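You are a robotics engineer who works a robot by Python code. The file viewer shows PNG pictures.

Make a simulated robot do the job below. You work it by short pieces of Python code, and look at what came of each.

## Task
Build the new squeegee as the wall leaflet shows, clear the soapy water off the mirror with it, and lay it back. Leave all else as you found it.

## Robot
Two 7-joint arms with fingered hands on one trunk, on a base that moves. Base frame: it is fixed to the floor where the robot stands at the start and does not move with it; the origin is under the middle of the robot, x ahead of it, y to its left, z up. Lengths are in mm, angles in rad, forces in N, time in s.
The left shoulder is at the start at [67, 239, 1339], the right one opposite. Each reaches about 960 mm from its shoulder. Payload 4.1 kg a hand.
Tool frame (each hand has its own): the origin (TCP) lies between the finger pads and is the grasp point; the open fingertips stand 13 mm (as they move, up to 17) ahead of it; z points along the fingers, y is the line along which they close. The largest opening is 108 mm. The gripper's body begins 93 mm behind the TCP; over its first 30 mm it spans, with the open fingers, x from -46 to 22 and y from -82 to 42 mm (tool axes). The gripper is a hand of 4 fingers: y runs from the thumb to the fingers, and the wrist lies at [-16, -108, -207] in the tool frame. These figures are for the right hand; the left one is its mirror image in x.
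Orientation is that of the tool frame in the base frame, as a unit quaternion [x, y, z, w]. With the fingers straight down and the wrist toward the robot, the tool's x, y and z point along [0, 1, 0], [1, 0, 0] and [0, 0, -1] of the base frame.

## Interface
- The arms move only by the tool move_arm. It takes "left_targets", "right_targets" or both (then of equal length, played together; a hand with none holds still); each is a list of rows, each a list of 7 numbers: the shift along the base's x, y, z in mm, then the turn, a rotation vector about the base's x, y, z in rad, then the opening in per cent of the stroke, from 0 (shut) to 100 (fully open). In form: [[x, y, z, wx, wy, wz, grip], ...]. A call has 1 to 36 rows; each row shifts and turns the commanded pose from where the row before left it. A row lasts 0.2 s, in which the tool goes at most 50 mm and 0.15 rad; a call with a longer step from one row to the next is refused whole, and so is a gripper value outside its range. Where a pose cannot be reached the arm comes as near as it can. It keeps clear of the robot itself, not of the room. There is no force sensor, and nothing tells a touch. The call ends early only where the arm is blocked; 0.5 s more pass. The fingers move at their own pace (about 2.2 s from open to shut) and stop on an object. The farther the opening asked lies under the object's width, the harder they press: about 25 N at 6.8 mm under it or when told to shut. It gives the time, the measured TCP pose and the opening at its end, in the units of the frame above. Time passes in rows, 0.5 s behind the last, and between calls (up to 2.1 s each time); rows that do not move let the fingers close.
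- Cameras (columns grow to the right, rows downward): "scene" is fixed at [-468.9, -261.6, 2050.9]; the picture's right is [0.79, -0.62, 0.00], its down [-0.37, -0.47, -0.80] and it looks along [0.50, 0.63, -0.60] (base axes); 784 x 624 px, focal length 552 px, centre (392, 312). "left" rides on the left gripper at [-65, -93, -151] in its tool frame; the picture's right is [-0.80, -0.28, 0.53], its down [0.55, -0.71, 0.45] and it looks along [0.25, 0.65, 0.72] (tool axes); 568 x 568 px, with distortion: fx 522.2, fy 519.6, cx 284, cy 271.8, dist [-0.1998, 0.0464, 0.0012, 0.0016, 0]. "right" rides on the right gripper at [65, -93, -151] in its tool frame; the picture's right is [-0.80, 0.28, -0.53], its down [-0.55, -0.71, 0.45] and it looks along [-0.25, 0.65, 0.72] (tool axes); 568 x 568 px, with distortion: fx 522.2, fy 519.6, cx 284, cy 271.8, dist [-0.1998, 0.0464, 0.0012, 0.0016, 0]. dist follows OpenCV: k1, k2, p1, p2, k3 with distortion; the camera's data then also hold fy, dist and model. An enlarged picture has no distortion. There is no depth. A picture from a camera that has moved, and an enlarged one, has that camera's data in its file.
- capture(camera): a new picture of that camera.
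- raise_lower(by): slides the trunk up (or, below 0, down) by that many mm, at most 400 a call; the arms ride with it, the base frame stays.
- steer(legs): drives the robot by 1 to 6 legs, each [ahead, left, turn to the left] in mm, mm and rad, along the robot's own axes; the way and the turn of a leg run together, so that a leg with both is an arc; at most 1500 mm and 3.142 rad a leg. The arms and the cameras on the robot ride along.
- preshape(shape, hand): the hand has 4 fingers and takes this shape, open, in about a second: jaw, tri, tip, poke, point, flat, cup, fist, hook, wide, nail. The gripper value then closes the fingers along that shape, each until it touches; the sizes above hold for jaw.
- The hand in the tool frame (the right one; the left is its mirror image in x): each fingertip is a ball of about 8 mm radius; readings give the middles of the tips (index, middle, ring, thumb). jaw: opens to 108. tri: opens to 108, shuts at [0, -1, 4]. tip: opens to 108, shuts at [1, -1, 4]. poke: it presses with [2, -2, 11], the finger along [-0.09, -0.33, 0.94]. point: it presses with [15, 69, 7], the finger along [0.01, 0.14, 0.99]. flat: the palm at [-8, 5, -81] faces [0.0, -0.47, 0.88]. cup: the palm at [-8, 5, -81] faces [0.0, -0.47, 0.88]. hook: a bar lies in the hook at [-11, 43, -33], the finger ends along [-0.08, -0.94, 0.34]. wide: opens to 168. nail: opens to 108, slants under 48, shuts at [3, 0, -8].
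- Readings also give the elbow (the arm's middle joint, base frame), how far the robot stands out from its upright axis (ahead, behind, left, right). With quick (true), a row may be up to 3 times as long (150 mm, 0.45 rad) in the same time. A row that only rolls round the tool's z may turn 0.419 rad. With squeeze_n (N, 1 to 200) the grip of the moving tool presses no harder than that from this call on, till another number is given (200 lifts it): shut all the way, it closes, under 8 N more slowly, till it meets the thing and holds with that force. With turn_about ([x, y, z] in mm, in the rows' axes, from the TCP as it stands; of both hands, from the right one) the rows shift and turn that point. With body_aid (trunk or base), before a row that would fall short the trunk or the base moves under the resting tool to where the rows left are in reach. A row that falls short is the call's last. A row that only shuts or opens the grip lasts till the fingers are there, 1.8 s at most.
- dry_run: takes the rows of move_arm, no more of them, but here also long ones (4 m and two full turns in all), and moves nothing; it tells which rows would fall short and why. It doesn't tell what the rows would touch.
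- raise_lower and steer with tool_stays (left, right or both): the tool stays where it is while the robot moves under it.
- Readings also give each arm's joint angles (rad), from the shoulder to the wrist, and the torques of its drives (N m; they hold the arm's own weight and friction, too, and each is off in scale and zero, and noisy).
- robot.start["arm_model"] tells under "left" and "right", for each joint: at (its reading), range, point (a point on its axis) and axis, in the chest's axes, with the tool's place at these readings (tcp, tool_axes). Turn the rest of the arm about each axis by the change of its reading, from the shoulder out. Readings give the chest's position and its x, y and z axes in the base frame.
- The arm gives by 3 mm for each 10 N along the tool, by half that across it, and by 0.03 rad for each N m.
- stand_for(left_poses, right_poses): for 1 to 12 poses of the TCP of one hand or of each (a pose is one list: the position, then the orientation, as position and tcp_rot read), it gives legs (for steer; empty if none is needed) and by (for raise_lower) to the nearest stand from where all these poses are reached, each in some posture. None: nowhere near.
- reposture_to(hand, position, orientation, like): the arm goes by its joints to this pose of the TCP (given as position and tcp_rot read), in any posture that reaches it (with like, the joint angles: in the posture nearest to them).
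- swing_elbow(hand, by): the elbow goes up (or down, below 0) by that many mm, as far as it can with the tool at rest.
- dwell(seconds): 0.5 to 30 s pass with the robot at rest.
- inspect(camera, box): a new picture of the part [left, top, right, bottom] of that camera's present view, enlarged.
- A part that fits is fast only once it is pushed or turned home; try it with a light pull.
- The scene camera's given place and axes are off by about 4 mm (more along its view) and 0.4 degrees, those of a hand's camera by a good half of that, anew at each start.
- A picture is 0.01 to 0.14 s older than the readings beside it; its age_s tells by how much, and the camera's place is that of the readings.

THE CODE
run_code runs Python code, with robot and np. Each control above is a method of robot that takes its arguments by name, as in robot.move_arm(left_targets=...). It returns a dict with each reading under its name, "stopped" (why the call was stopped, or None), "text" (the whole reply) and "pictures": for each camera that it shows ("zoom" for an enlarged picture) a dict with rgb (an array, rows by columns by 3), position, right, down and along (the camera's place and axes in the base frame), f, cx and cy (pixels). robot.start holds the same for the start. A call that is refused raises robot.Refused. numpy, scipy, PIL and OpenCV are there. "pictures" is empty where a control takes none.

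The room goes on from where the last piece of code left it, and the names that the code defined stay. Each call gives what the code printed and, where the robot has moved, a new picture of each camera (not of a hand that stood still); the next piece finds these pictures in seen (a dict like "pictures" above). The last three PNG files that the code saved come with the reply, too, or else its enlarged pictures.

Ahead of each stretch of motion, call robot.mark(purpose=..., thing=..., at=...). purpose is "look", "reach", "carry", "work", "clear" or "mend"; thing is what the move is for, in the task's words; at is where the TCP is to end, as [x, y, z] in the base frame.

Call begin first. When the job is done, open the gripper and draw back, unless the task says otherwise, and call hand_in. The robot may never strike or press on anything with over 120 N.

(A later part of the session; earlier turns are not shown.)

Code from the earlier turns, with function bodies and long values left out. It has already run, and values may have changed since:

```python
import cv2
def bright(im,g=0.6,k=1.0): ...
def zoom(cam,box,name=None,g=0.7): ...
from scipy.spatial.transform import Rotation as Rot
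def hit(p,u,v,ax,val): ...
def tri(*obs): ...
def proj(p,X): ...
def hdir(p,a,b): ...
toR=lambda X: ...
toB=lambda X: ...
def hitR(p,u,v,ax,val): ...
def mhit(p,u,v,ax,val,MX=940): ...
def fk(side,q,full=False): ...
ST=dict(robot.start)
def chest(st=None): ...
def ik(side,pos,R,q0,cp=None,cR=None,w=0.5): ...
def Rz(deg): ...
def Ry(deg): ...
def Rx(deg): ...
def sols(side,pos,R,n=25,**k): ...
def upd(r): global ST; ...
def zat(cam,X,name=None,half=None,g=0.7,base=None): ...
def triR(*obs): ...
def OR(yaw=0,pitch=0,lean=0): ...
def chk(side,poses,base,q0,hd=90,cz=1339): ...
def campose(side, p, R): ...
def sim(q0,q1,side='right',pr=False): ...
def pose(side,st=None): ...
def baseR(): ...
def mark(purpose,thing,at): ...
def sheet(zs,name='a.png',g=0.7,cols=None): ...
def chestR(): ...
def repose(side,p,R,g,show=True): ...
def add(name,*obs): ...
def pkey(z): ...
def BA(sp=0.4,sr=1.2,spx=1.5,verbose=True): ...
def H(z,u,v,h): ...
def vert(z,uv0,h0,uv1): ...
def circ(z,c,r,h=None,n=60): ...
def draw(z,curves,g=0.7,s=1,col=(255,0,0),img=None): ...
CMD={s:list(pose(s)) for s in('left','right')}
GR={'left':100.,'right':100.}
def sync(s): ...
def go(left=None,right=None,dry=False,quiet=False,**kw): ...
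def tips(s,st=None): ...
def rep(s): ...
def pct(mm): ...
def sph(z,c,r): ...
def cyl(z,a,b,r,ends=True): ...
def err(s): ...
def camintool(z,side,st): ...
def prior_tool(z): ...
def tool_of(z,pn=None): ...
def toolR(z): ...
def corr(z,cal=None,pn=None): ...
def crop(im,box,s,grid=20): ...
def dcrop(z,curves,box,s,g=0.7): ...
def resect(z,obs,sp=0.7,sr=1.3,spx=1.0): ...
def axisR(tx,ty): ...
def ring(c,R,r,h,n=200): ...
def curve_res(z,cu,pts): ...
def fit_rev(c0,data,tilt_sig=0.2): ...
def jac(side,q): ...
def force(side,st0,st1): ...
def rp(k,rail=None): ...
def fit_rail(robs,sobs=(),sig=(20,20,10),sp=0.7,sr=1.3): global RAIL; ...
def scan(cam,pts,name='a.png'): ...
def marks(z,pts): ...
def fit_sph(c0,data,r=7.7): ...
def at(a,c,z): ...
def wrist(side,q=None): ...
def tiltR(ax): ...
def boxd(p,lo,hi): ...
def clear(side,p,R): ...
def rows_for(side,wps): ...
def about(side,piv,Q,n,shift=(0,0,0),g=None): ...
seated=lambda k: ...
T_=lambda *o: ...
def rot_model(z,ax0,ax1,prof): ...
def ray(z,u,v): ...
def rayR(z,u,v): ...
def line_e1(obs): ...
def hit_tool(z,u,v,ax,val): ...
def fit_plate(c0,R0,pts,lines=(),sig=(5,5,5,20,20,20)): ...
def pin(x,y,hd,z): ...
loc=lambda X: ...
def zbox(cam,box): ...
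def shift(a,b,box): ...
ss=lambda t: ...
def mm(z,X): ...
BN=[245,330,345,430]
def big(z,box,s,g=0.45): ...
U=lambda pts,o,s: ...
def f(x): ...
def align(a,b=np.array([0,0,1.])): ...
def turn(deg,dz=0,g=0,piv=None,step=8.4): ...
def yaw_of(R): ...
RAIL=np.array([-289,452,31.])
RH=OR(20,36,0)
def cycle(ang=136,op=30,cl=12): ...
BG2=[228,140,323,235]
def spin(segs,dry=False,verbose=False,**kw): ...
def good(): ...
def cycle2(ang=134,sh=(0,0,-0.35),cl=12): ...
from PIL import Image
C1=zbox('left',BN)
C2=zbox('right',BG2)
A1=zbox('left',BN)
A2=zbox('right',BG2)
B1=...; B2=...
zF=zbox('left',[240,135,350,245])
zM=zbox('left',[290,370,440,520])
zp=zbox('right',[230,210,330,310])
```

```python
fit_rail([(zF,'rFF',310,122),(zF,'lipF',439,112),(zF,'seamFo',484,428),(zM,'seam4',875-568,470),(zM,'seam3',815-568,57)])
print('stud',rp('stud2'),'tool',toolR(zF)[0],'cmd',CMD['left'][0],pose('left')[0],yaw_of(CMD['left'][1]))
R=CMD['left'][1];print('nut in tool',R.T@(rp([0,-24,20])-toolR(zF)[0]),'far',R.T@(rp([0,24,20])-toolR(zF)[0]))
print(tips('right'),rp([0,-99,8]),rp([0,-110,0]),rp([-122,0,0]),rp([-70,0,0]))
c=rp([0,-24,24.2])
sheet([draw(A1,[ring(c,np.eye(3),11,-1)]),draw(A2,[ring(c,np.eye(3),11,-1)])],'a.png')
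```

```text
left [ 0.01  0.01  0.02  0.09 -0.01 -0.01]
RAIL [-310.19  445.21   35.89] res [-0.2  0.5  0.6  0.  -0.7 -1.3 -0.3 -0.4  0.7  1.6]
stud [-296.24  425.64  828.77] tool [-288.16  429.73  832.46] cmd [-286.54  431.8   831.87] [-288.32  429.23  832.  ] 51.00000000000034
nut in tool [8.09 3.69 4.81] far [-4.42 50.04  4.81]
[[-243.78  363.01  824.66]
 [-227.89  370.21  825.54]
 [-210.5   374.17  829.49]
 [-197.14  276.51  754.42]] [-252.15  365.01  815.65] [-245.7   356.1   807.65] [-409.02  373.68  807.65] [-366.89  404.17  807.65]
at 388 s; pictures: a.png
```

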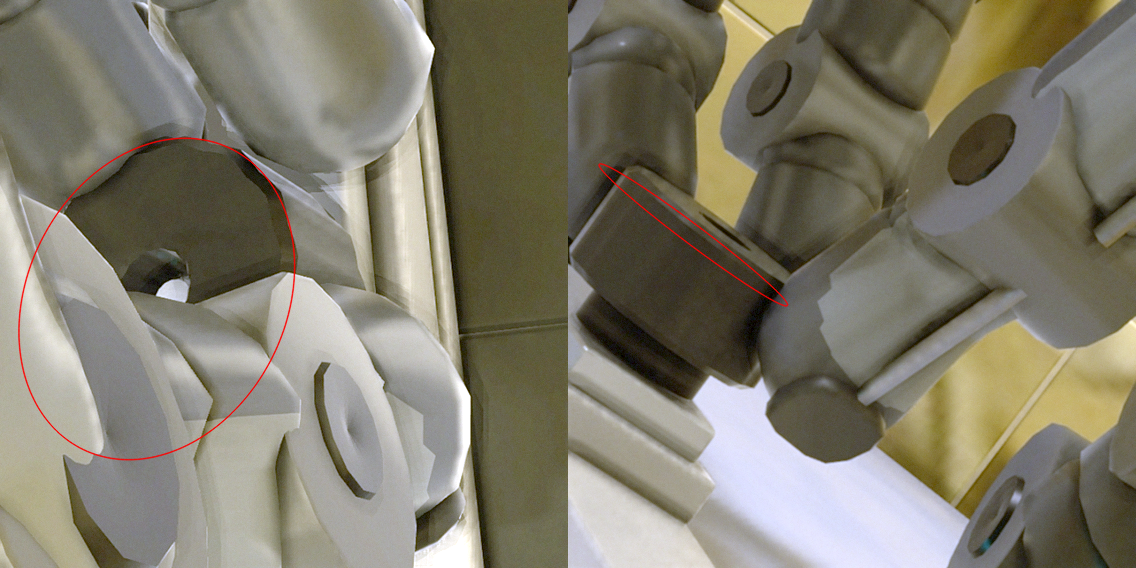

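```python
mark('mend','near thumb nut',[-293,425,832])
r=spin([('g',pct(25)),('shift',(-3.5,-3.4,0),0),('shift',(-3.5,-3.4,0),0),('g',pct(12))])
A1=zbox('left',BN);A2=zbox('right',BG2);print(good())
if good():
    mark('work','near thumb nut',[-293,425,832])
    r=spin([('roll',-116,0.22)])
    B1=zbox('left',BN);B2=zbox('right',BG2);print(good())
sheet([big(A1,(100,90,480,380),1.5),big(B1,(100,90,480,380),1.5)],'a.png');sheet([A2,B2],'b.png')
```

```text
t 391.2 err [-2.9 -2.9 -0.3] lag mrad 8.8 q6 -1.951 tips [[-10.5, 16.0, 4.2], [8.2, 12.7, 2.6], [0.3, -13.7, 2.8]] R [9.0, 57.9, 4.7] [-3.33, -0.97, -0.65]
True
t 393.7 err [-3.   0.   1.2] lag mrad 12.3 q6 -0.604 tips [[-9.5, 18.1, 4.7], [9.4, 9.2, 1.5], [-0.1, -12.8, 1.9]] R [8.0, 57.5, 5.3] [-2.61, -0.5, -0.88]
False
at 394 s; pictures: scene, left, a.png, b.png
```

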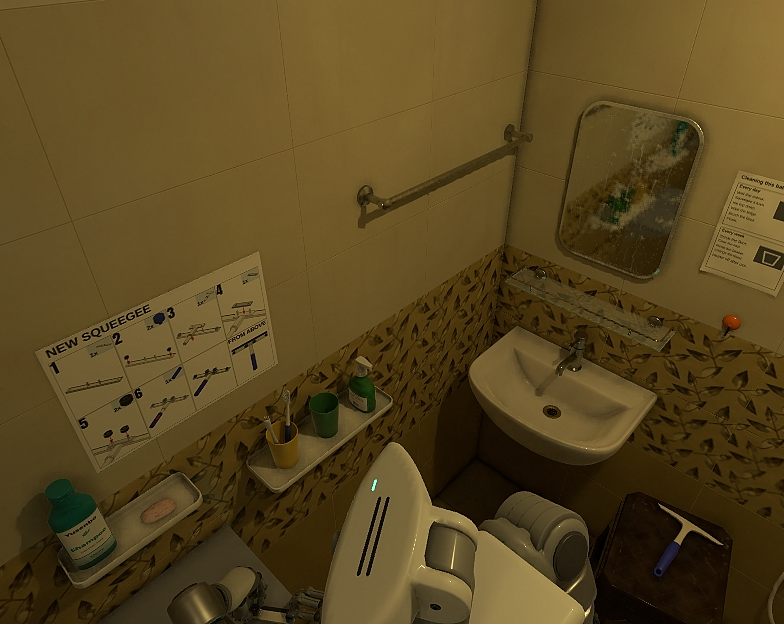

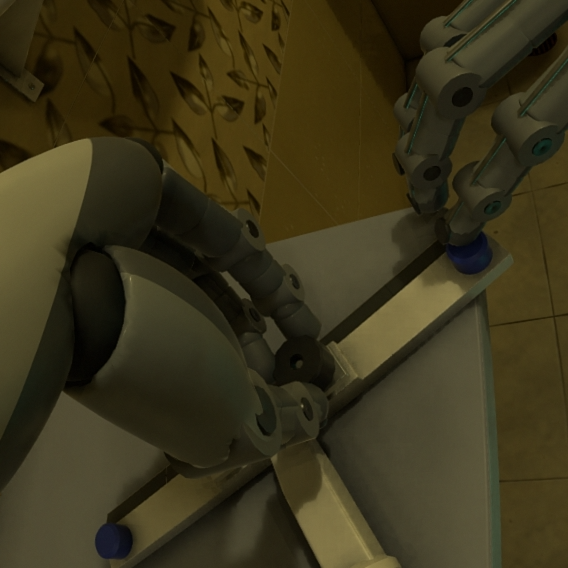

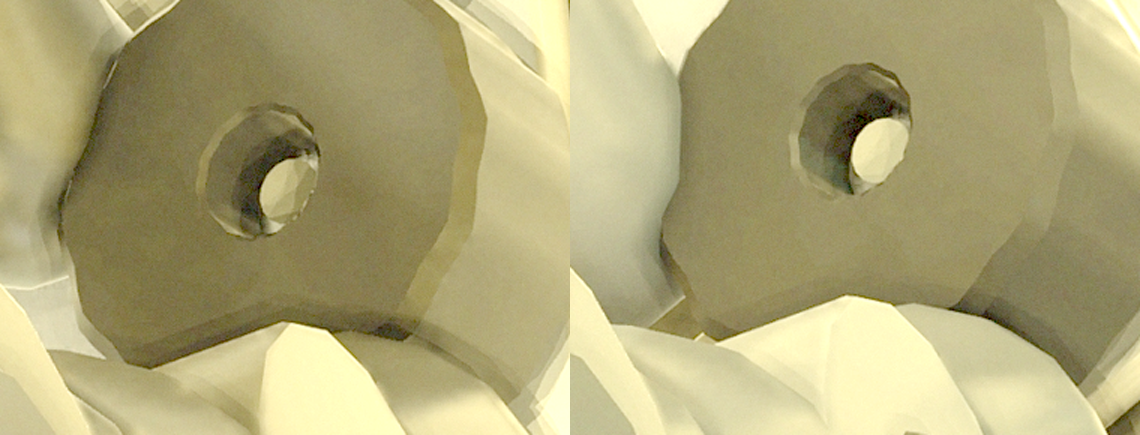

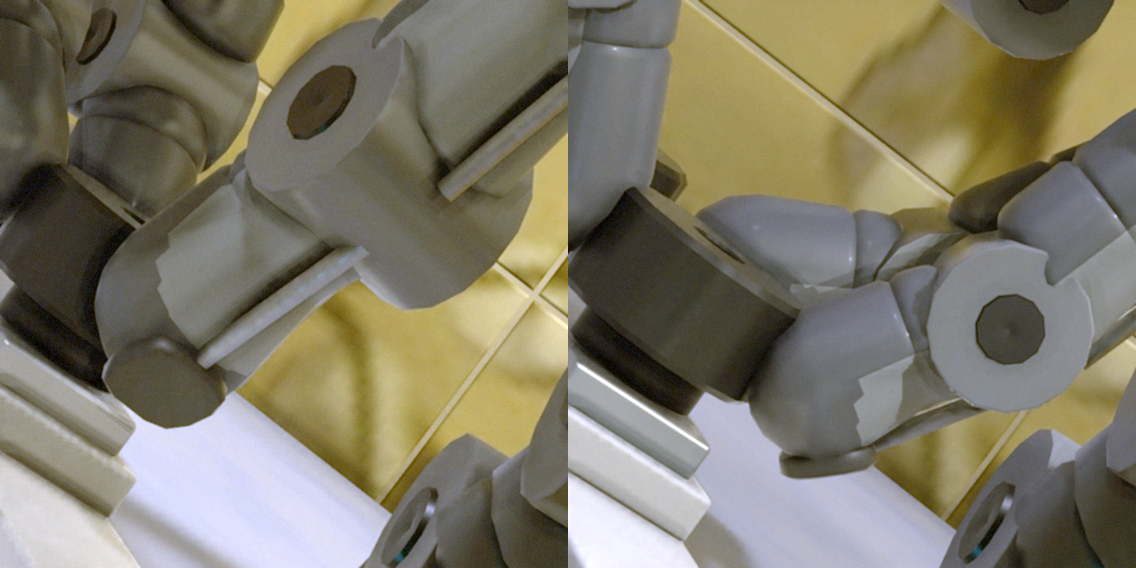

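```python
r=spin([('shift',(0,-3.0,0),0)])
C1=zbox('left',[245,320,345,420]);C2=zbox('right',[215,135,310,230])
r=spin([('roll',-12.5,0.22)])
D1=zbox('left',[245,320,345,420]);D2=zbox('right',[215,135,310,230])
sheet([big(C1,(100,90,500,420),1.5),big(D1,(100,90,500,420),1.5)],'a.png');sheet([big(C2,(40,150,360,450),1.8),big(D2,(40,150,360,450),1.8)],'b.png')
```

```text
t 394.6 err [-4.3  1.1 -0.1] lag mrad 14.1 q6 -0.607 tips [[-10.2, 17.5, 4.4], [10.0, 9.6, 3.0], [0.3, -12.8, 2.3]] R [8.6, 55.7, 4.7] [-2.52, -1.58, -0.66]
t 395.6 err [-2.5 -1.1  0.9] lag mrad 6.1 q6 -0.417 tips [[-9.1, 15.6, 5.6], [8.9, 11.3, 2.8], [-0.3, -14.6, 2.9]] R [8.6, 55.7, 4.7] [-2.01, -0.69, -1.25]
at 396 s; pictures: scene, left, a.png, b.png
```

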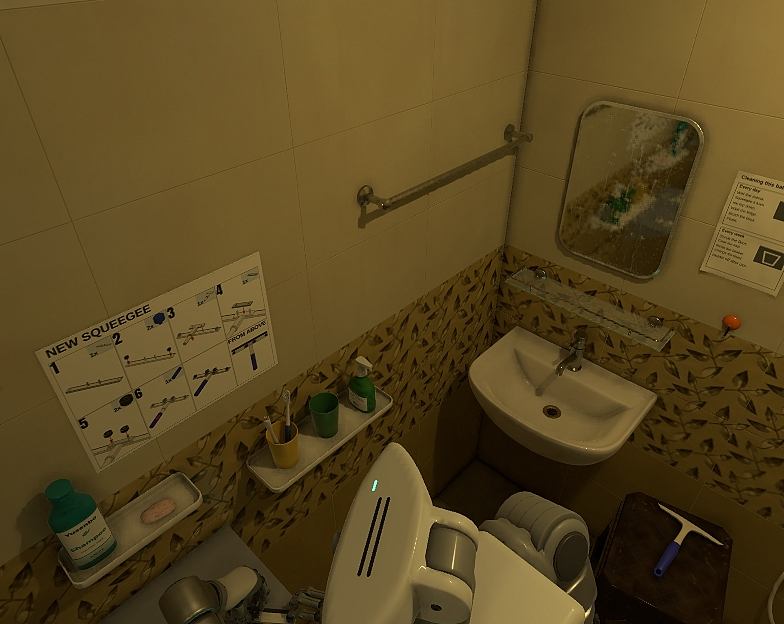

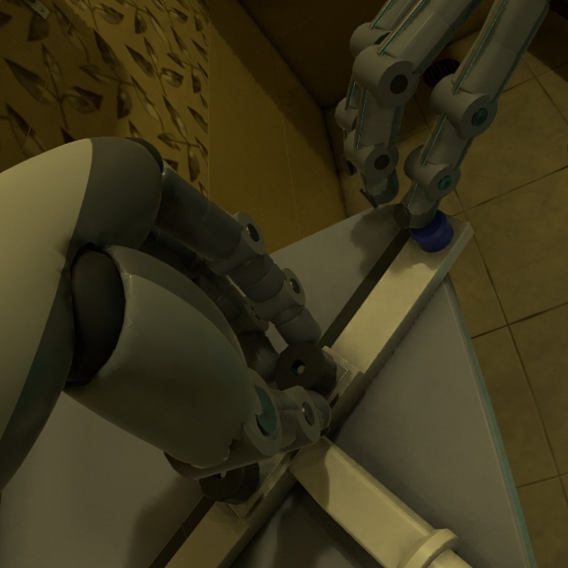

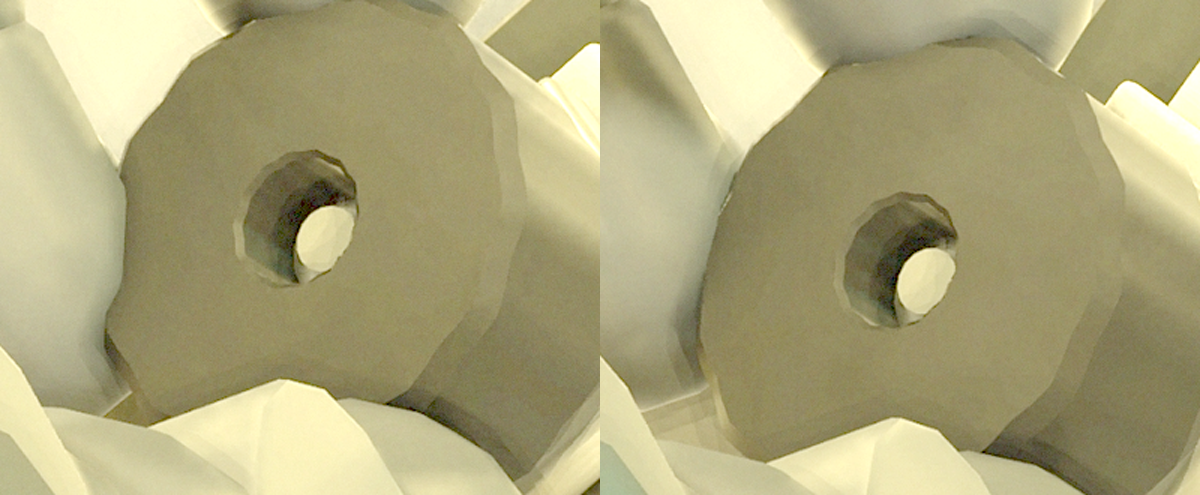

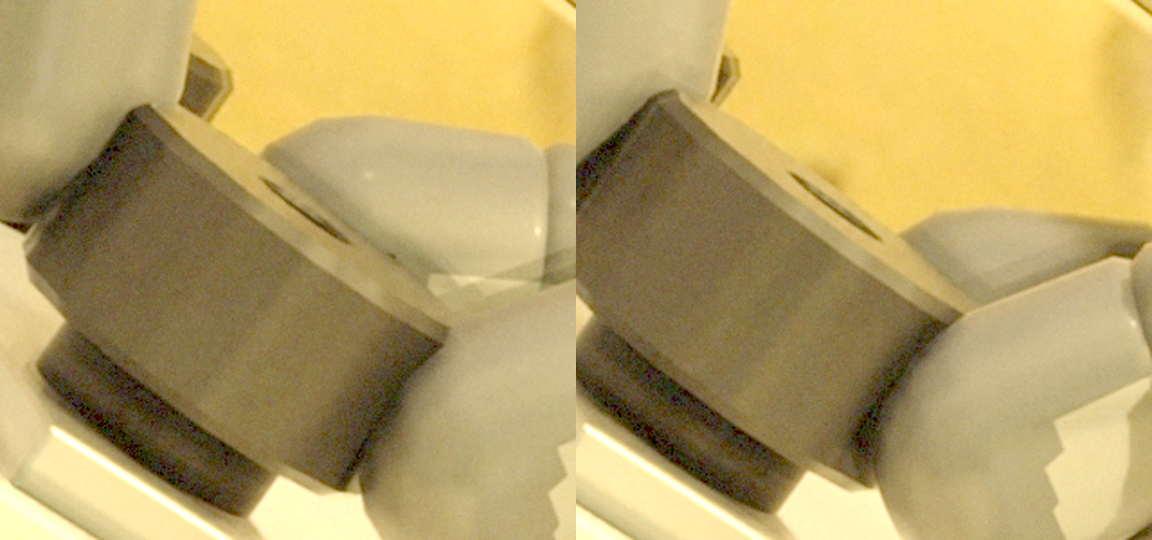

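```python
zS=zbox('left',[280,410,438,568]);zS2=zbox('left',[390,474,484,568]);zN=zbox('left',[385,180,485,280])
zr1=zbox('right',[15,45,135,165]);zr2=zbox('right',[110,100,250,240]);zr3=zbox('right',[210,215,310,315])
sheet([zS,zS2,zN],'a.png');sheet([zr1,zr2,zr3],'b.png')
```

```text
at 396 s; pictures: a.png, b.png
```

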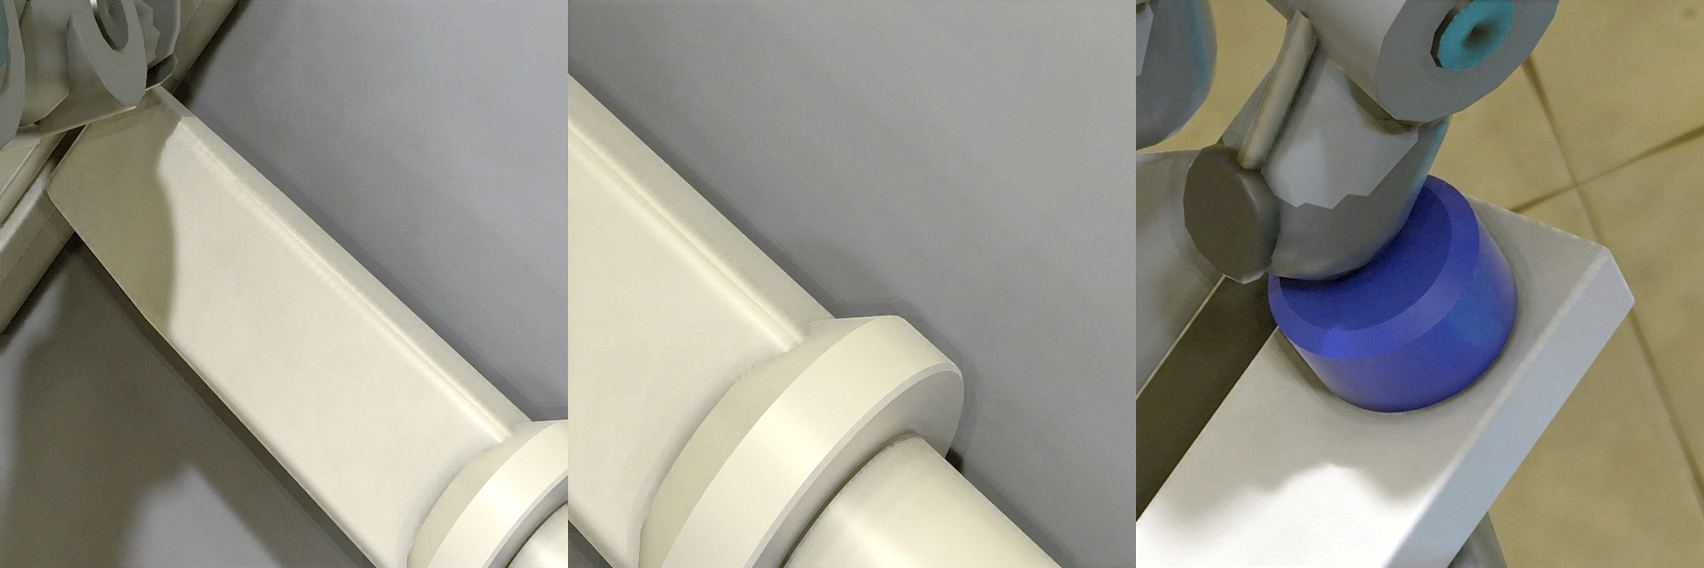

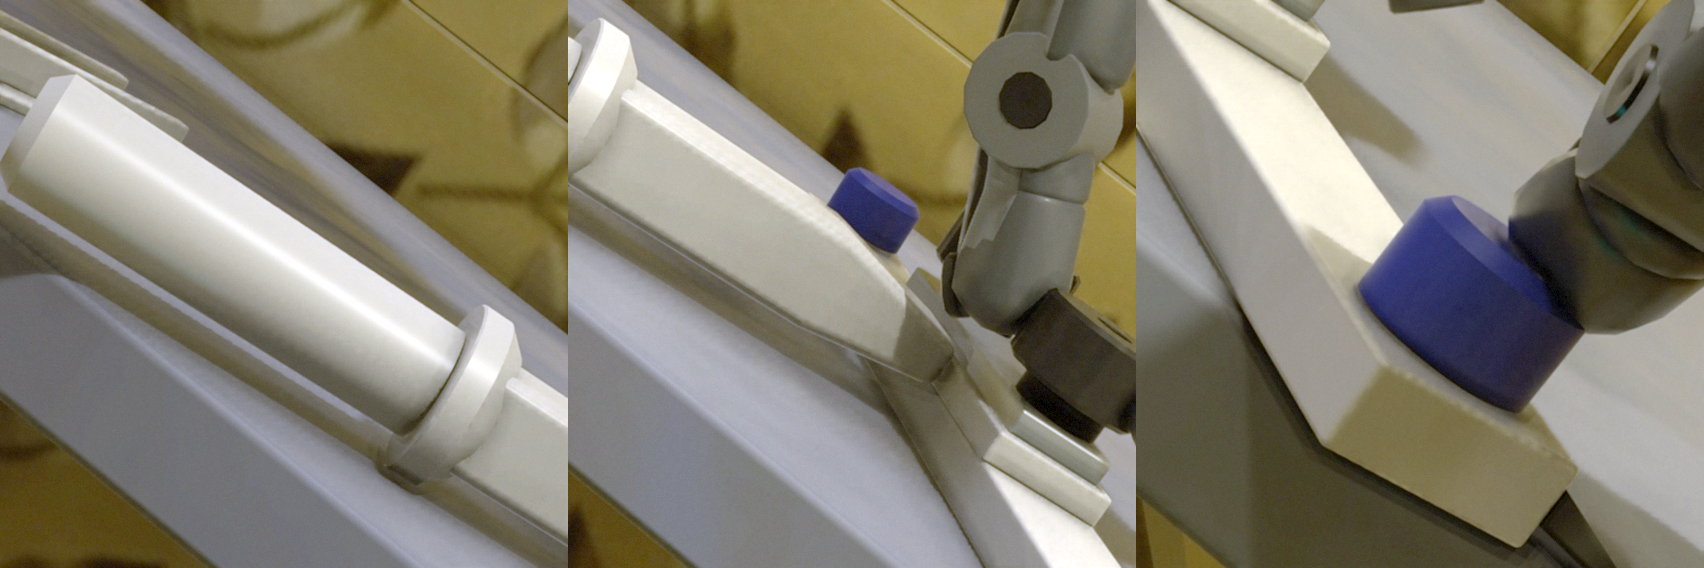

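```python
fit_rail([(zN,'rNB',469,247),(zN,[-9.6,-109.7,-7.8],499,300),(zr3,'rNB',250,362),(zr3,[-9.6,-109.7,-7.8],189,447),(zr3,'rNF',441,468),(zr3,[10,-109.7,-7.8],382,548),(zr2,[0,99,8],314,186),(zr2,[-10,-37,5],429,431),(zr2,[10,-37,5],542,493)],sp=1.5,sr=3)
def neck_curves(z,za=2.5,rc=10.5,xc=(-66.5,-70),xs=-120,rs=7.9,rail=None):
    P=lambda *v:rp(list(v),rail)
    cu=cyl(z,P(xc[0],0,za),P(xc[1],0,za),rc)+cyl(z,P(xc[1],0,za),P(xs,0,za),rs)
    for s in(1,-1): cu+=[np.array([P(-28,8*s,za+6),P(-64,8*s,za+6),P(-64,8*s,za-6),P(-28,8*s,za-6)])]
    return cu
sheet([draw(z,neck_curves(z)) for z in(zS,zS2)],'a.png');sheet([draw(z,neck_curves(z)) for z in(zr1,zr2)],'b.png')
```

```text
left [-0.76  0.35 -0.28  0.53  0.38 -0.11]
right [ 0.76 -0.3  -0.83 -7.32 -1.25 -0.05]
RAIL [-311.45  436.38   40.1 ] res [  0.3  -0.4  -0.3   0.4   0.    1.4  -2.9  -1.    1.3   0.7  -0.3  -1.3 -12.4   0.3   1.7  -2.4   0.9   5. ]
at 396 s; pictures: a.png, b.png
```

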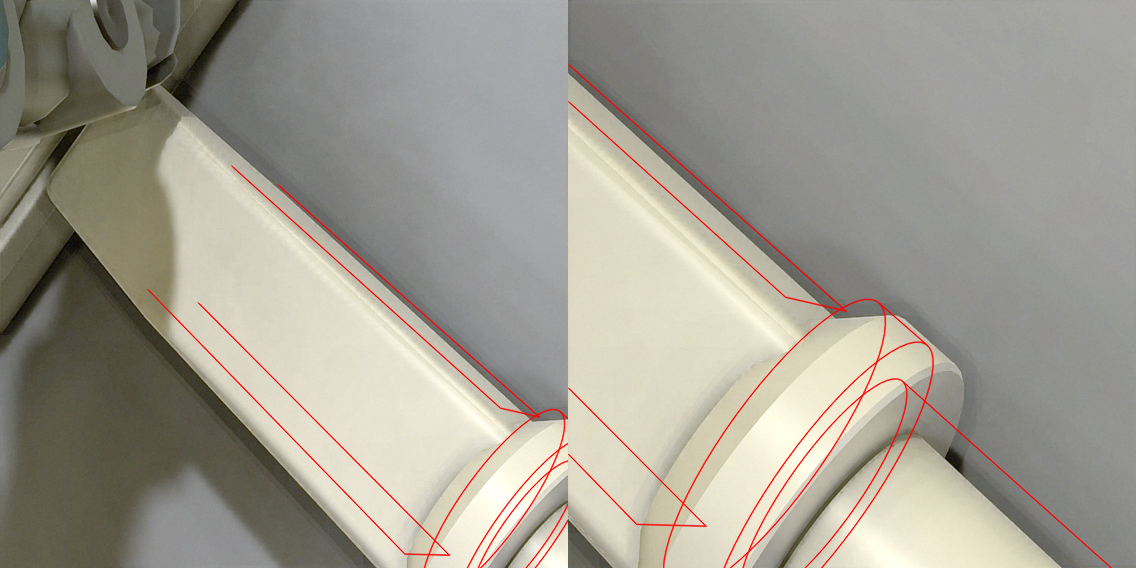

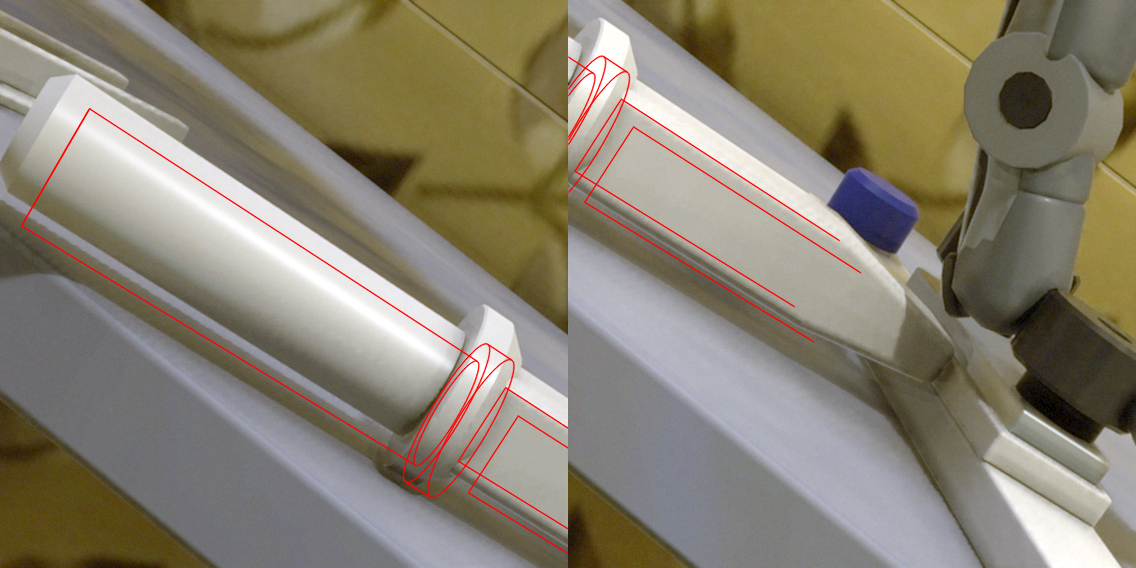

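```python
def neck_curves(z,za=5.2,rc=12.3,xc=(-69,-72.5),xs=-121,rs=7.9,rail=None):
    P=lambda *v:rp(list(v),rail)
    cu=cyl(z,P(xc[0],0,za),P(xc[1],0,za),rc)+cyl(z,P(xc[1],0,za),P(xs,0,za),rs)
    for s in(1,-1): cu+=[np.array([P(-28,9*s,za+6.5),P(-66,9*s,za+6.5),P(-66,9*s,za-6.5),P(-28,9*s,za-6.5)])]
    return cu
sheet([draw(z,neck_curves(z)) for z in(zS,zS2)],'a.png');sheet([draw(z,neck_curves(z)) for z in(zr1,zr2)],'b.png')
print(rp([-50,0,5]),rp([-122,0,5]),rp([0,-110,0]))
```

```text
[-349.7   404.18  812.65] [-404.77  357.8   812.65] [-240.59  352.24  807.65]
at 396 s; pictures: a.png, b.png
```

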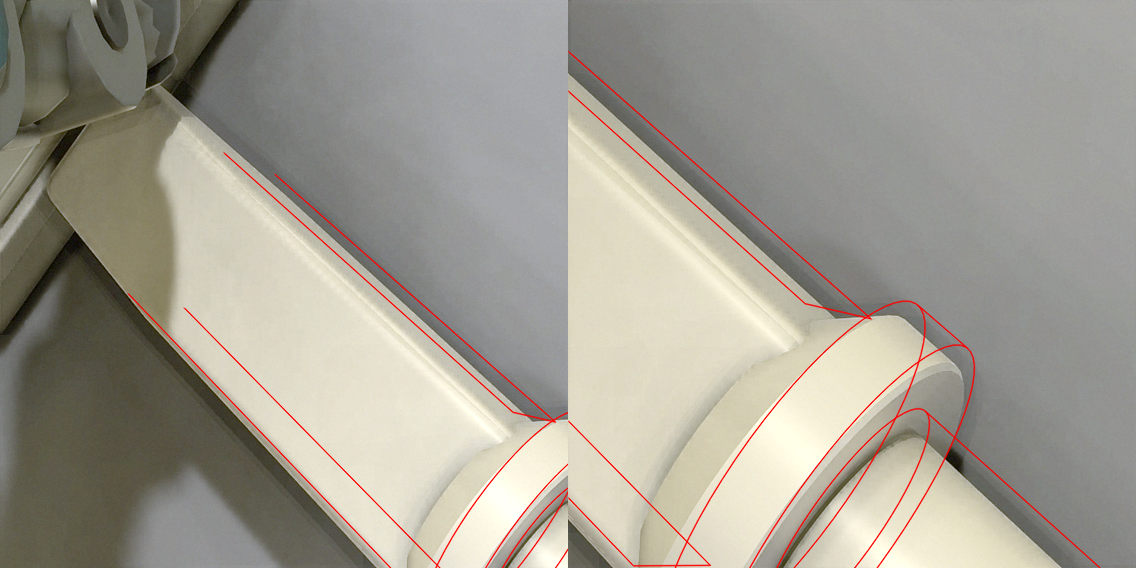

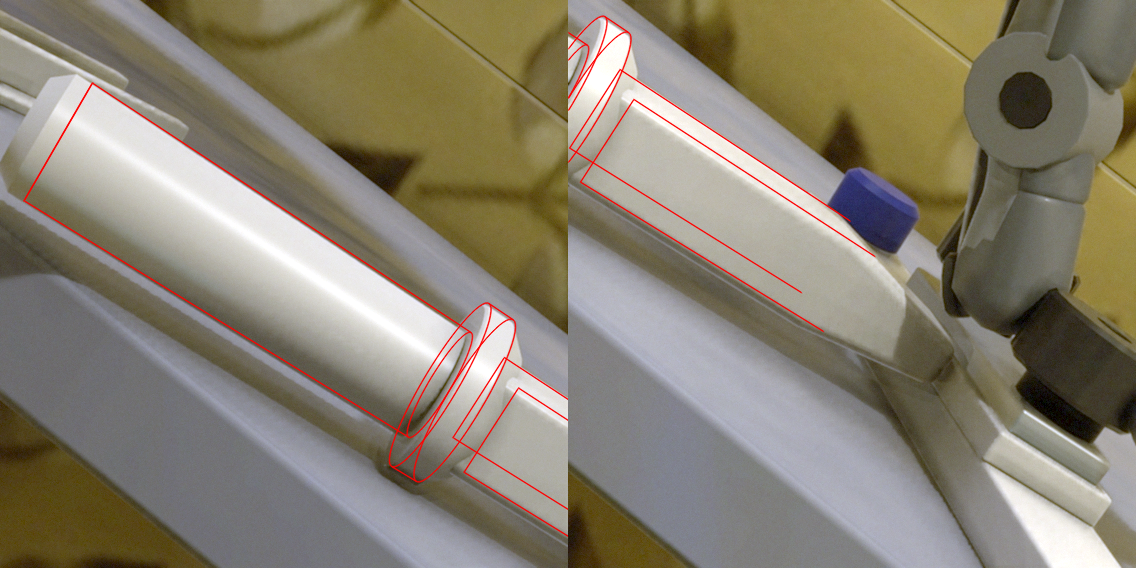

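```python
RAIL[2]=39.3
zh=zbox('right',[170,0,450,280])
p,R=toolR(zS)
print(ST['left_fingertips'])
cu=[]
for zz_ in range(-100,1,20): cu.append(np.array([p+R@[27,y,zz_] for y in(-40,60)]))
for y in range(-40,61,20): cu.append(np.array([p+R@[27,y,zz_] for zz_ in(-100,0)]))
im=draw(zh,cu,s=1.6);im=draw(zh,[[t] for t in tips('left')],s=1.6,img=im,col=(0,255,0))
Image.fromarray(im).save('a.png')
```

```text
[[-9.1, 15.6, 5.6], [8.9, 11.3, 2.8], [26.9, -4.6, -70.8], [-0.3, -14.6, 2.9]]
at 396 s; pictures: a.png
```

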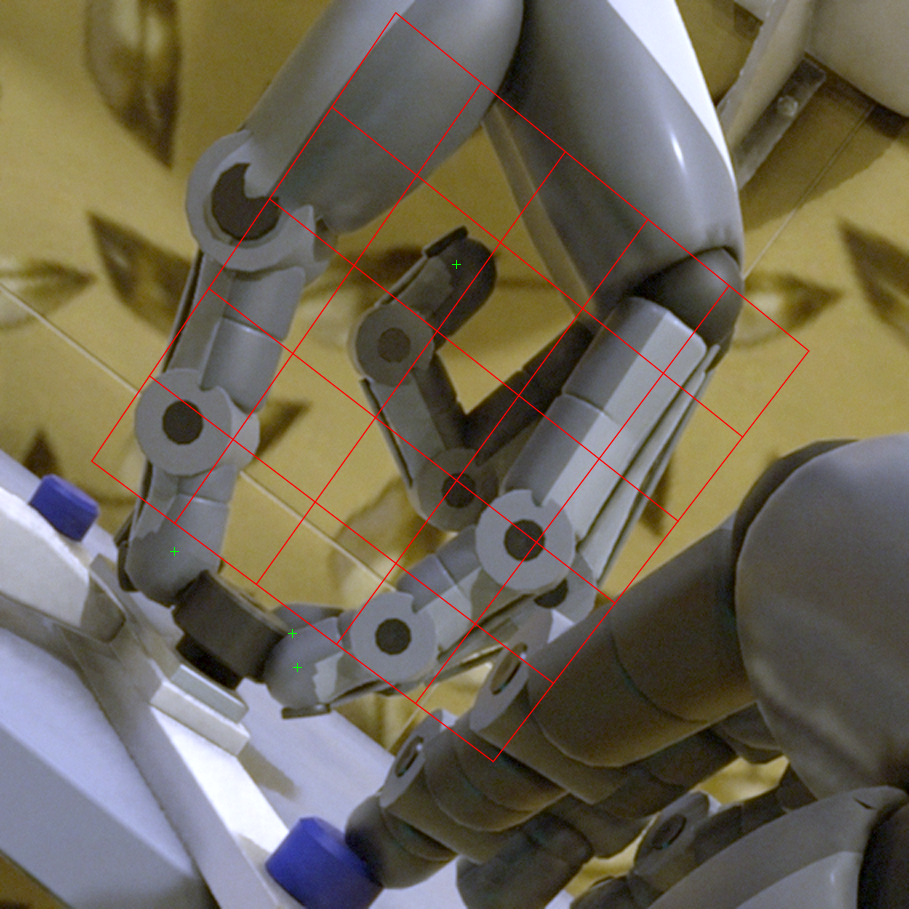

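```python
zs=zbox('scene',[130,500,330,624])
pl,Rl=pose('left');pr,Rr=pose('right')
cl=pl+Rl@[-65,-93,-151];cr=pr+Rr@[65,-93,-151]
print(cl,cr,np.linalg.norm(cl-cr))
sheet([draw(zs,[[cl],[cr]],g=0.5)],'a.png')
print(robot.start.keys());print({k:v for k,v in ST.items() if k not in('text',)})
```

```text
[-374.23  337.5   983.8 ] [-224.56  141.56  857.01] 277.25207090611565
dict_keys(['stopped', 'text', 'clock', 'left_position', 'left_tcp_rot', 'left_finger_gap', 'left_shape', 'left_fingertips', 'left_joint angles', 'left_joint torques', 'left_elbow', 'right_position', 'right_tcp_rot', 'right_finger_gap', 'right_shape', 'right_fingertips', 'right_joint angles', 'right_joint torques', 'right_elbow', 'trunk travel left (down, up)', 'robot x, y, heading', 'stands out', 'chest position', 'chest axes', 'pictures', 'arm_model'])
{'stopped': None, 'clock': 395.6, 'left_position': [-356.8, 372.7, 832.8], 'left_tcp_rot': [0.564, 0.826, 0.0, 0.001], 'left_finger_gap': 12.6, 'left_shape': 'tri', 'left_fingertips': [[-9.1, 15.6, 5.6], [8.9, 11.3, 2.8], [26.9, -4.6, -70.8], [-0.3, -14.6, 2.9]], 'left_joint angles': [1.051, 0.682, -1.749, 1.791, 0.745, -0.417, 0.4], 'left_joint torques': [16.99, 4.65, 8.93, 5.04, -1.0, 1.57, 0.13], 'left_elbow': [-728.3, 206.0, 1204.2], 'right_position': [-265.0, 283.3, 793.4], 'right_tcp_rot': [-0.235, 0.918, 0.31, -0.077], 'right_finger_gap': 104.3, 'right_shape': 'jaw', 'right_fingertips': [[8.6, 55.7, 4.7], [-10.0, 61.1, 4.1], [-27.7, 61.6, -0.4], [-6.2, -60.4, 1.8]], 'right_joint angles': [-0.489, 0.016, -0.469, 1.698, -0.771, 0.045, 0.59], 'right_joint torques': [-2.01, -0.69, -1.25, 3.54, -0.62, -1.1, -0.1], 'right_elbow': [-46.0, -202.5, 987.4], 'trunk travel left (down, up)': [-846.0, 94.0], 'robot x, y, heading': [-277.5, -145.0, 1.702], 'stands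 out': [577.0, 289.0, 479.0, 304.0], 'chest position': [-279.3, -141.8, 1338.0], 'chest axes': [[-0.1312, 0.9914, -0.0012], [-0.9914, -0.1312, -0.0007], [-0.0008, 0.0011, 1.0]], 'pictures': {'scene': {'position': array([-468.9, -261.6, 2050.9]), 'right': array([ 0.79, -0.62,  0.  ]), 'down': array([-0.37, -0.47, -0.8 ]), 'along': array([ 0.5 ,  0.63, -0.6 ]), 'f': 551.9, 'cx': 392.0, 'cy': 312.0, 'age_s': 0.064, 'rgb': array([[[106,  87,  43],
        [106,  87,  44],
        [107,  87,  44],
        ...,
        [143, 114,  54],
        [142, 113,  53],
        [144, 114,  55]],

       [[108,  89,  44],
        [107,  88,  44],
        [108,  88,  44],
        ...,
        [142, 113,  53],
        [143, 113,  53],
        [145, 115,  55]],

       [[109,  89,  45],
        [108,  89,  45],
        [108,  88,  45],
        ...,
        [143, 113,  54],
        [142, 111,  52],
        [144, 114,  54]],

       ...,

       [[ 50,  35,   8],
        [ 50,  35,   7],
        [ 49,  35,   6],
        ...,
        [ 48,  33,   5],
        [ 48,  33,   5],
        [ 48,  33,   5]],

       [[ 48,  33,   6],
        [ 49,  34,   6],
        [ 51,  36,   6],
        ...,
        [ 48,  33,   6],
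        [ 47,  31,   4],
        [ 48,  32,   5]],

       [[ 50,  35,   8],
        [ 50,  35,   6],
        [ 52,  36,   7],
        ...,
        [ 46,  32,   5],
        [ 49,  33,   6],
        [ 51,  35,   6]]], shape=(624, 784, 3), dtype=uint8)}, 'right': {'position': array([ 467.1,  119.6, 1571. ]), 'right': array([ 0.28, -0.8 ,  0.53]), 'down': array([-0.71, -0.55, -0.45]), 'along': array([ 0.65, -0.25, -0.72]), 'f': 522.2, 'cx': 284.0, 'cy': 271.8, 'fy': 519.6, 'dist': array([-0.2 ,  0.05,  0.  ,  0.  ,  0.  ]), 'model': 'radial', 'age_s': 0.024, 'rgb': array([[[ 64,  47,  17],
        [ 64,  48,  17],
        [ 63,  47,  16],
        ...,
        [184, 151,  78],
        [184, 151,  78],
        [185, 150,  78]],

       [[ 65,  49,  19],
        [ 66,  50,  20],
        [ 66,  51,  19],
        ...,
        [184, 151,  78],
        [183, 150,  78],
        [184, 151,  78]],

       [[ 63,  46,  16],
        [ 66,  50,  19],
        [ 66,  50,  19],
        ...,
        [184, 151,  78],
        [184, 152,  79],
        [184, 151,  79]],

       ...,

       [[ 34,  23,   4],
        [ 33,  22,   4],
        [ 33,  22,   3],
        ...,
        [ 49,  32,   5],
        [ 50,  33,   5],
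        [ 50,  33,   5]],

       [[ 32,  21,   3],
        [ 34,  22,   4],
        [ 34,  23,   4],
        ...,
        [ 47,  31,   5],
        [ 48,  31,   4],
        [ 49,  31,   4]],

       [[ 33,  21,   5],
        [ 35,  23,   5],
        [ 35,  24,   5],
        ...,
        [ 43,  27,   3],
        [ 47,  30,   4],
        [ 49,  31,   4]]], shape=(568, 568, 3), dtype=uint8)}, 'left': {'position': array([ 350.8,  443.3, 1536.5]), 'right': array([-0.28, -0.8 , -0.53]), 'down': array([-0.71,  0.55, -0.45]), 'along': array([ 0.65,  0.25, -0.72]), 'f': 522.2, 'cx': 284.0, 'cy': 271.8, 'fy': 519.6, 'dist': array([-0.2 ,  0.05,  0.  ,  0.  ,  0.  ]), 'model': 'radial', 'age_s': 0.041, 'rgb': array([[[ 49,  41,  15],
        [ 46,  39,  13],
        [ 46,  38,  12],
        ...,
        [ 81,  65,  18],
        [ 82,  65,  18],
        [ 84,  66,  19]],

       [[ 47,  40,  14],
        [ 48,  40,  14],
        [ 47,  40,  13],
        ...,
        [ 82,  66,  18],
        [ 83,  66,  19],
        [ 84,  66,  18]],

       [[ 47,  41,  14],
        [ 48,  41,  16],
        [ 47,  40,  14],
        ...,
        [ 83,  66,  20],
        [ 85,  67,  21],
        [ 84,  66,  19]],

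       ...,

       [[114,  99,  48],
        [114,  99,  47],
        [115, 100,  49],
        ...,
        [ 58,  48,  17],
        [ 58,  48,  17],
        [ 60,  49,  18]],

       [[115, 100,  49],
        [115, 100,  49],
        [116, 100,  49],
        ...,
        [ 57,  47,  16],
        [ 58,  47,  16],
        [ 59,  48,  17]],

       [[116,  99,  48],
        [115,  98,  47],
        [117, 100,  49],
        ...,
        [ 57,  48,  17],
        [ 58,  48,  16],
        [ 60,  48,  17]]], shape=(568, 568, 3), dtype=uint8)}}, 'arm_model': {'left': {'at': [-0.15167, 1.63502, 0.87703, 2.12948, 1.67691, -1.60134, 0.57456], 'range': [[-1.15192, 2.96706], [-0.40143, 2.56563], [-2.56563, 2.56563], [0.03491, 2.51327], [-2.86234, 2.86234], [-2.00713, 2.00713], [-3.00197, 3.00197]], 'point': [[65.9, 162.8, 0.8], [62.7, 236.4, 1.2], [58.6, 350.9, 9.1], [72.5, 617.5, 48.7], [152.5, 586.2, 117.8], [326.4, 518.4, 258.6], [359.7, 518.6, 214.8]], 'axis': [[0.0009, -0.9547, -0.2975], [0.989, 0.045, -0.1413], [0.0355, -0.997, -0.0688], [0.6683, 0.0749, -0.7402], [-0.6489, 0.5452, -0.5307], [-0.4326, -0.8382, -0.3322], [-0.6058, -0.0027, 0.7956]], 'slides': [False, False, False, False, False, False, False], 'tcp': [435.7, 502.9, 52.1], 'tool_axes': [[0.0002, 1.0, 0.0035], [1.0, -0.0002, 0.005], [0.005, 0.0035, -1.0]]}, 'right': {'at': [2.22425, 0.72693, -1.48458, 1.52385, -1.47986, 1.4371, -1.86279], 'range': [[-1.15192, 2.96706], [-0.40143, 2.56563], [-2.56563, 2.56563], [0.03491, 2.51327], [-2.86234, 2.86234], [-2.00713, 2.00713], [-3.00197, 3.00197]], 'point': [[66.0, -168.5, 0.1], [83.1, -231.8, 33.5], [165.9, -258.6, 108.4], [367.7, -290.9, 284.7], [422.6, -199.4, 312.6], [442.2, 32.5, 290.6], [475.5, 32.6, 246.9]], 'axis': [[-0.0009, -0.956, 0.2935], [0.6103, -0.233, -0.7571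], [0.7207, -0.2333, 0.6527], [-0.6363, 0.1509, 0.7565], [0.3085, 0.9486, 0.0703], [-0.7619, 0.2907, -0.5788], [0.6055, 0.0025, -0.7959]], 'slides': [False, False, False, False, False, False, False], 'tcp': [551.4, 49.4, 84.2], 'tool_axes': [[0.0008, 1.0, 0.0038], [1.0, -0.0009, 0.0046], [0.0046, 0.0038, -1.0]]}}, "left joints allow a turn about the tool's z of": [0.349, -2.443], 'stopped in row 11 (left hand)': 'the arm was blocked; the commanded pose is now the measured one', "right joints allow a turn about the tool's z of": [0.0, -2.094]}
at 396 s; pictures: a.png
```

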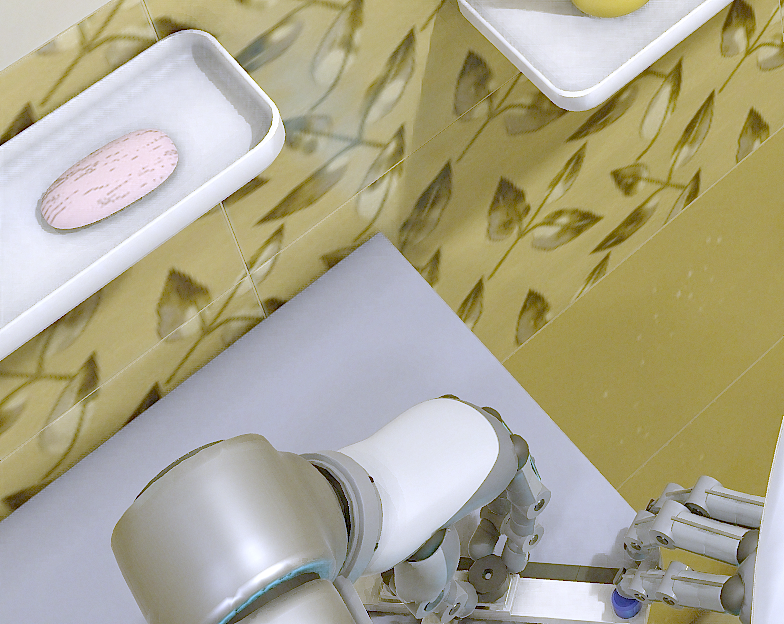

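```python
ST.pop('pictures',None)
def lrows(side,wps):
    p,R=CMD[side];rows=[]
    for p1,R1 in wps:
        p1=np.array(p1,float);rows.append([*map(float,toB(p1-p)),*map(float,toB(Rot.from_matrix(R1@R.T).as_rotvec())),float(GR[side])]);p,R=p1,R1
    return rows
def dry2(l=None,r=None):
    a={}
    if l:a['left_targets']=lrows('left',l)
    if r:a['right_targets']=lrows('right',r)
    o=robot.dry_run(**a);print(o['text']);return o
RR=OR(0,0,10);RLf=OR(0,0,-8)
print(RR.round(2),RLf.round(2))
pR=np.array([-333,505,817.]);
for xl in(-160,-130,-100,-70):
    pL=np.array([-283+xl,505,816.])
    print(xl,np.linalg.norm(pR+RR@[65,-93,-151]-pL-RLf@[-65,-93,-151]).round())
    dry2([((-400,430,900),OR(-30)),((-560,480,870),RLf),((-560,505,816),RLf),(pL,RLf)],[((-200,330,850),RH),((-250,400,870),OR(20,10,10)),(pR,RR),(pR,RR)])
Image.fromarray(bright(robot.start['pictures']['scene']['rgb'],0.6)).save('a.png')
```

```text
[[-0.98  0.   -0.17]
 [ 0.    1.    0.  ]
 [ 0.17  0.   -0.98]] [[-0.99  0.    0.14]
 [ 0.    1.   -0.  ]
 [-0.14  0.   -0.99]]
-160 29.0
every row is in reach
left fingertips at the last pose, as now bent (base frame): [[-507.0, 449.0, 812.0], [-525.0, 441.0, 812.0], [-550.0, 422.0, 883.0], [-511.0, 416.0, 813.0]]
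right fingertips at the last pose, as now bent (base frame): [[-422.0, 504.0, 813.0], [-405.0, 513.0, 811.0], [-387.0, 516.0, 812.0], [-389.0, 391.0, 814.0]]
-130 3.0
every row is in reach
left fingertips at the last pose, as now bent (base frame): [[-478.0, 454.0, 812.0], [-496.0, 446.0, 812.0], [-520.0, 427.0, 883.0], [-482.0, 421.0, 813.0]]
right fingertips at the last pose, as now bent (base frame): [[-422.0, 504.0, 813.0], [-405.0, 513.0, 811.0], [-387.0, 516.0, 812.0], [-389.0, 391.0, 814.0]]
-100 31.0
left hand would fall short: row 4 (row 4: the arm would meet the other arm; short by 10.0 mm and 0.0 rad; another posture of the arm reaches the last pose; with body_aid the robot looks for a place from which the rows are in reach)
left fingertips at the last pose, as now bent (base frame): [[-448.0, 458.0, 812.0], [-466.0, 450.0, 812.0], [-491.0, 431.0, 883.0], [-452.0, 425.0, 813.0]]
right fingertips at the last pose, as now bent (base frame): [[-422.0, 504.0, 813.0], [-405.0, 513.0, 811.0], [-387.0, 516.0, 812.0], [-389.0, 391.0, 814.0]]
-70 61.0
left hand would fall short: row 4 (row 4: the arm would meet the other arm; short by 38.0 mm and 0.0 rad; another posture of the arm reaches the last pose; with body_aid the robot looks for a place from which the rows are in reach)
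left fingertips at the last pose, as now bent (base frame): [[-418.0, 463.0, 812.0], [-436.0, 455.0, 812.0], [-461.0, 435.0, 883.0], [-422.0, 430.0, 813.0]]
right fingertips at the last pose, as now bent (base frame): [[-422.0, 504.0, 813.0], [-405.0, 513.0, 811.0], [-387.0, 516.0, 812.0], [-389.0, 391.0, 814.0]]
at 396 s; pictures: scene, a.png
```

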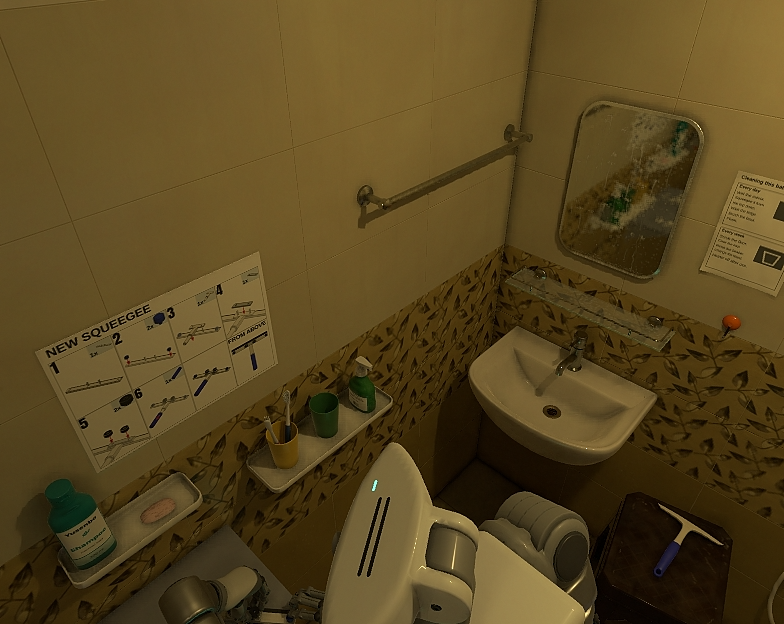

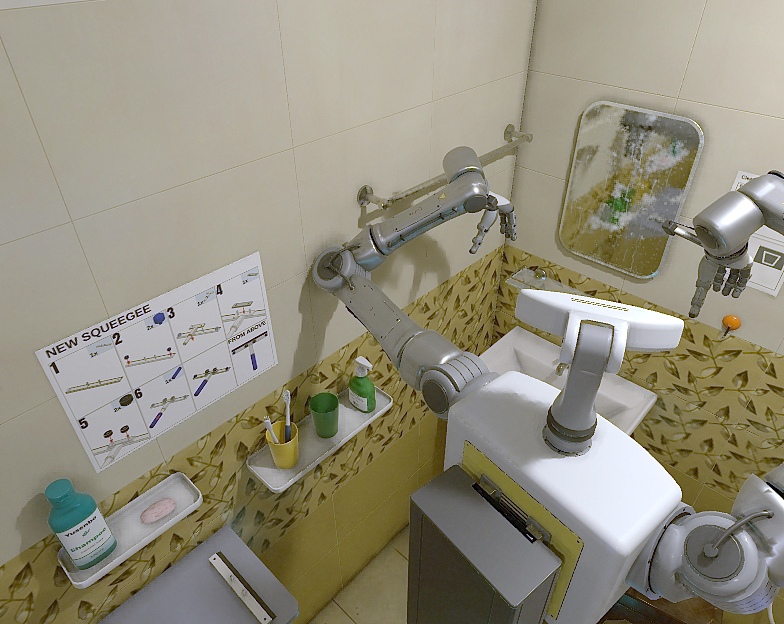

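```python
S0=robot.start['pictures']['scene']
ims=[]
for s in('left','right'):
    u,v=proj(S0,robot.start['pictures'][s]['position']);print(u,v)
    l,t=int(u-60),int(v-60);im=big(S0,(l,t,l+120,t+120),5,0.6).copy()
    cv2.circle(im,(int((u-l)*5),int((v-t)*5)),6,(255,0,0),1);ims.append(im)
sheet(ims,'a.png')
```

```text
490.850110878413 206.77565487279415
669.8639833496729 234.22789216832876
at 396 s; pictures: a.png
```

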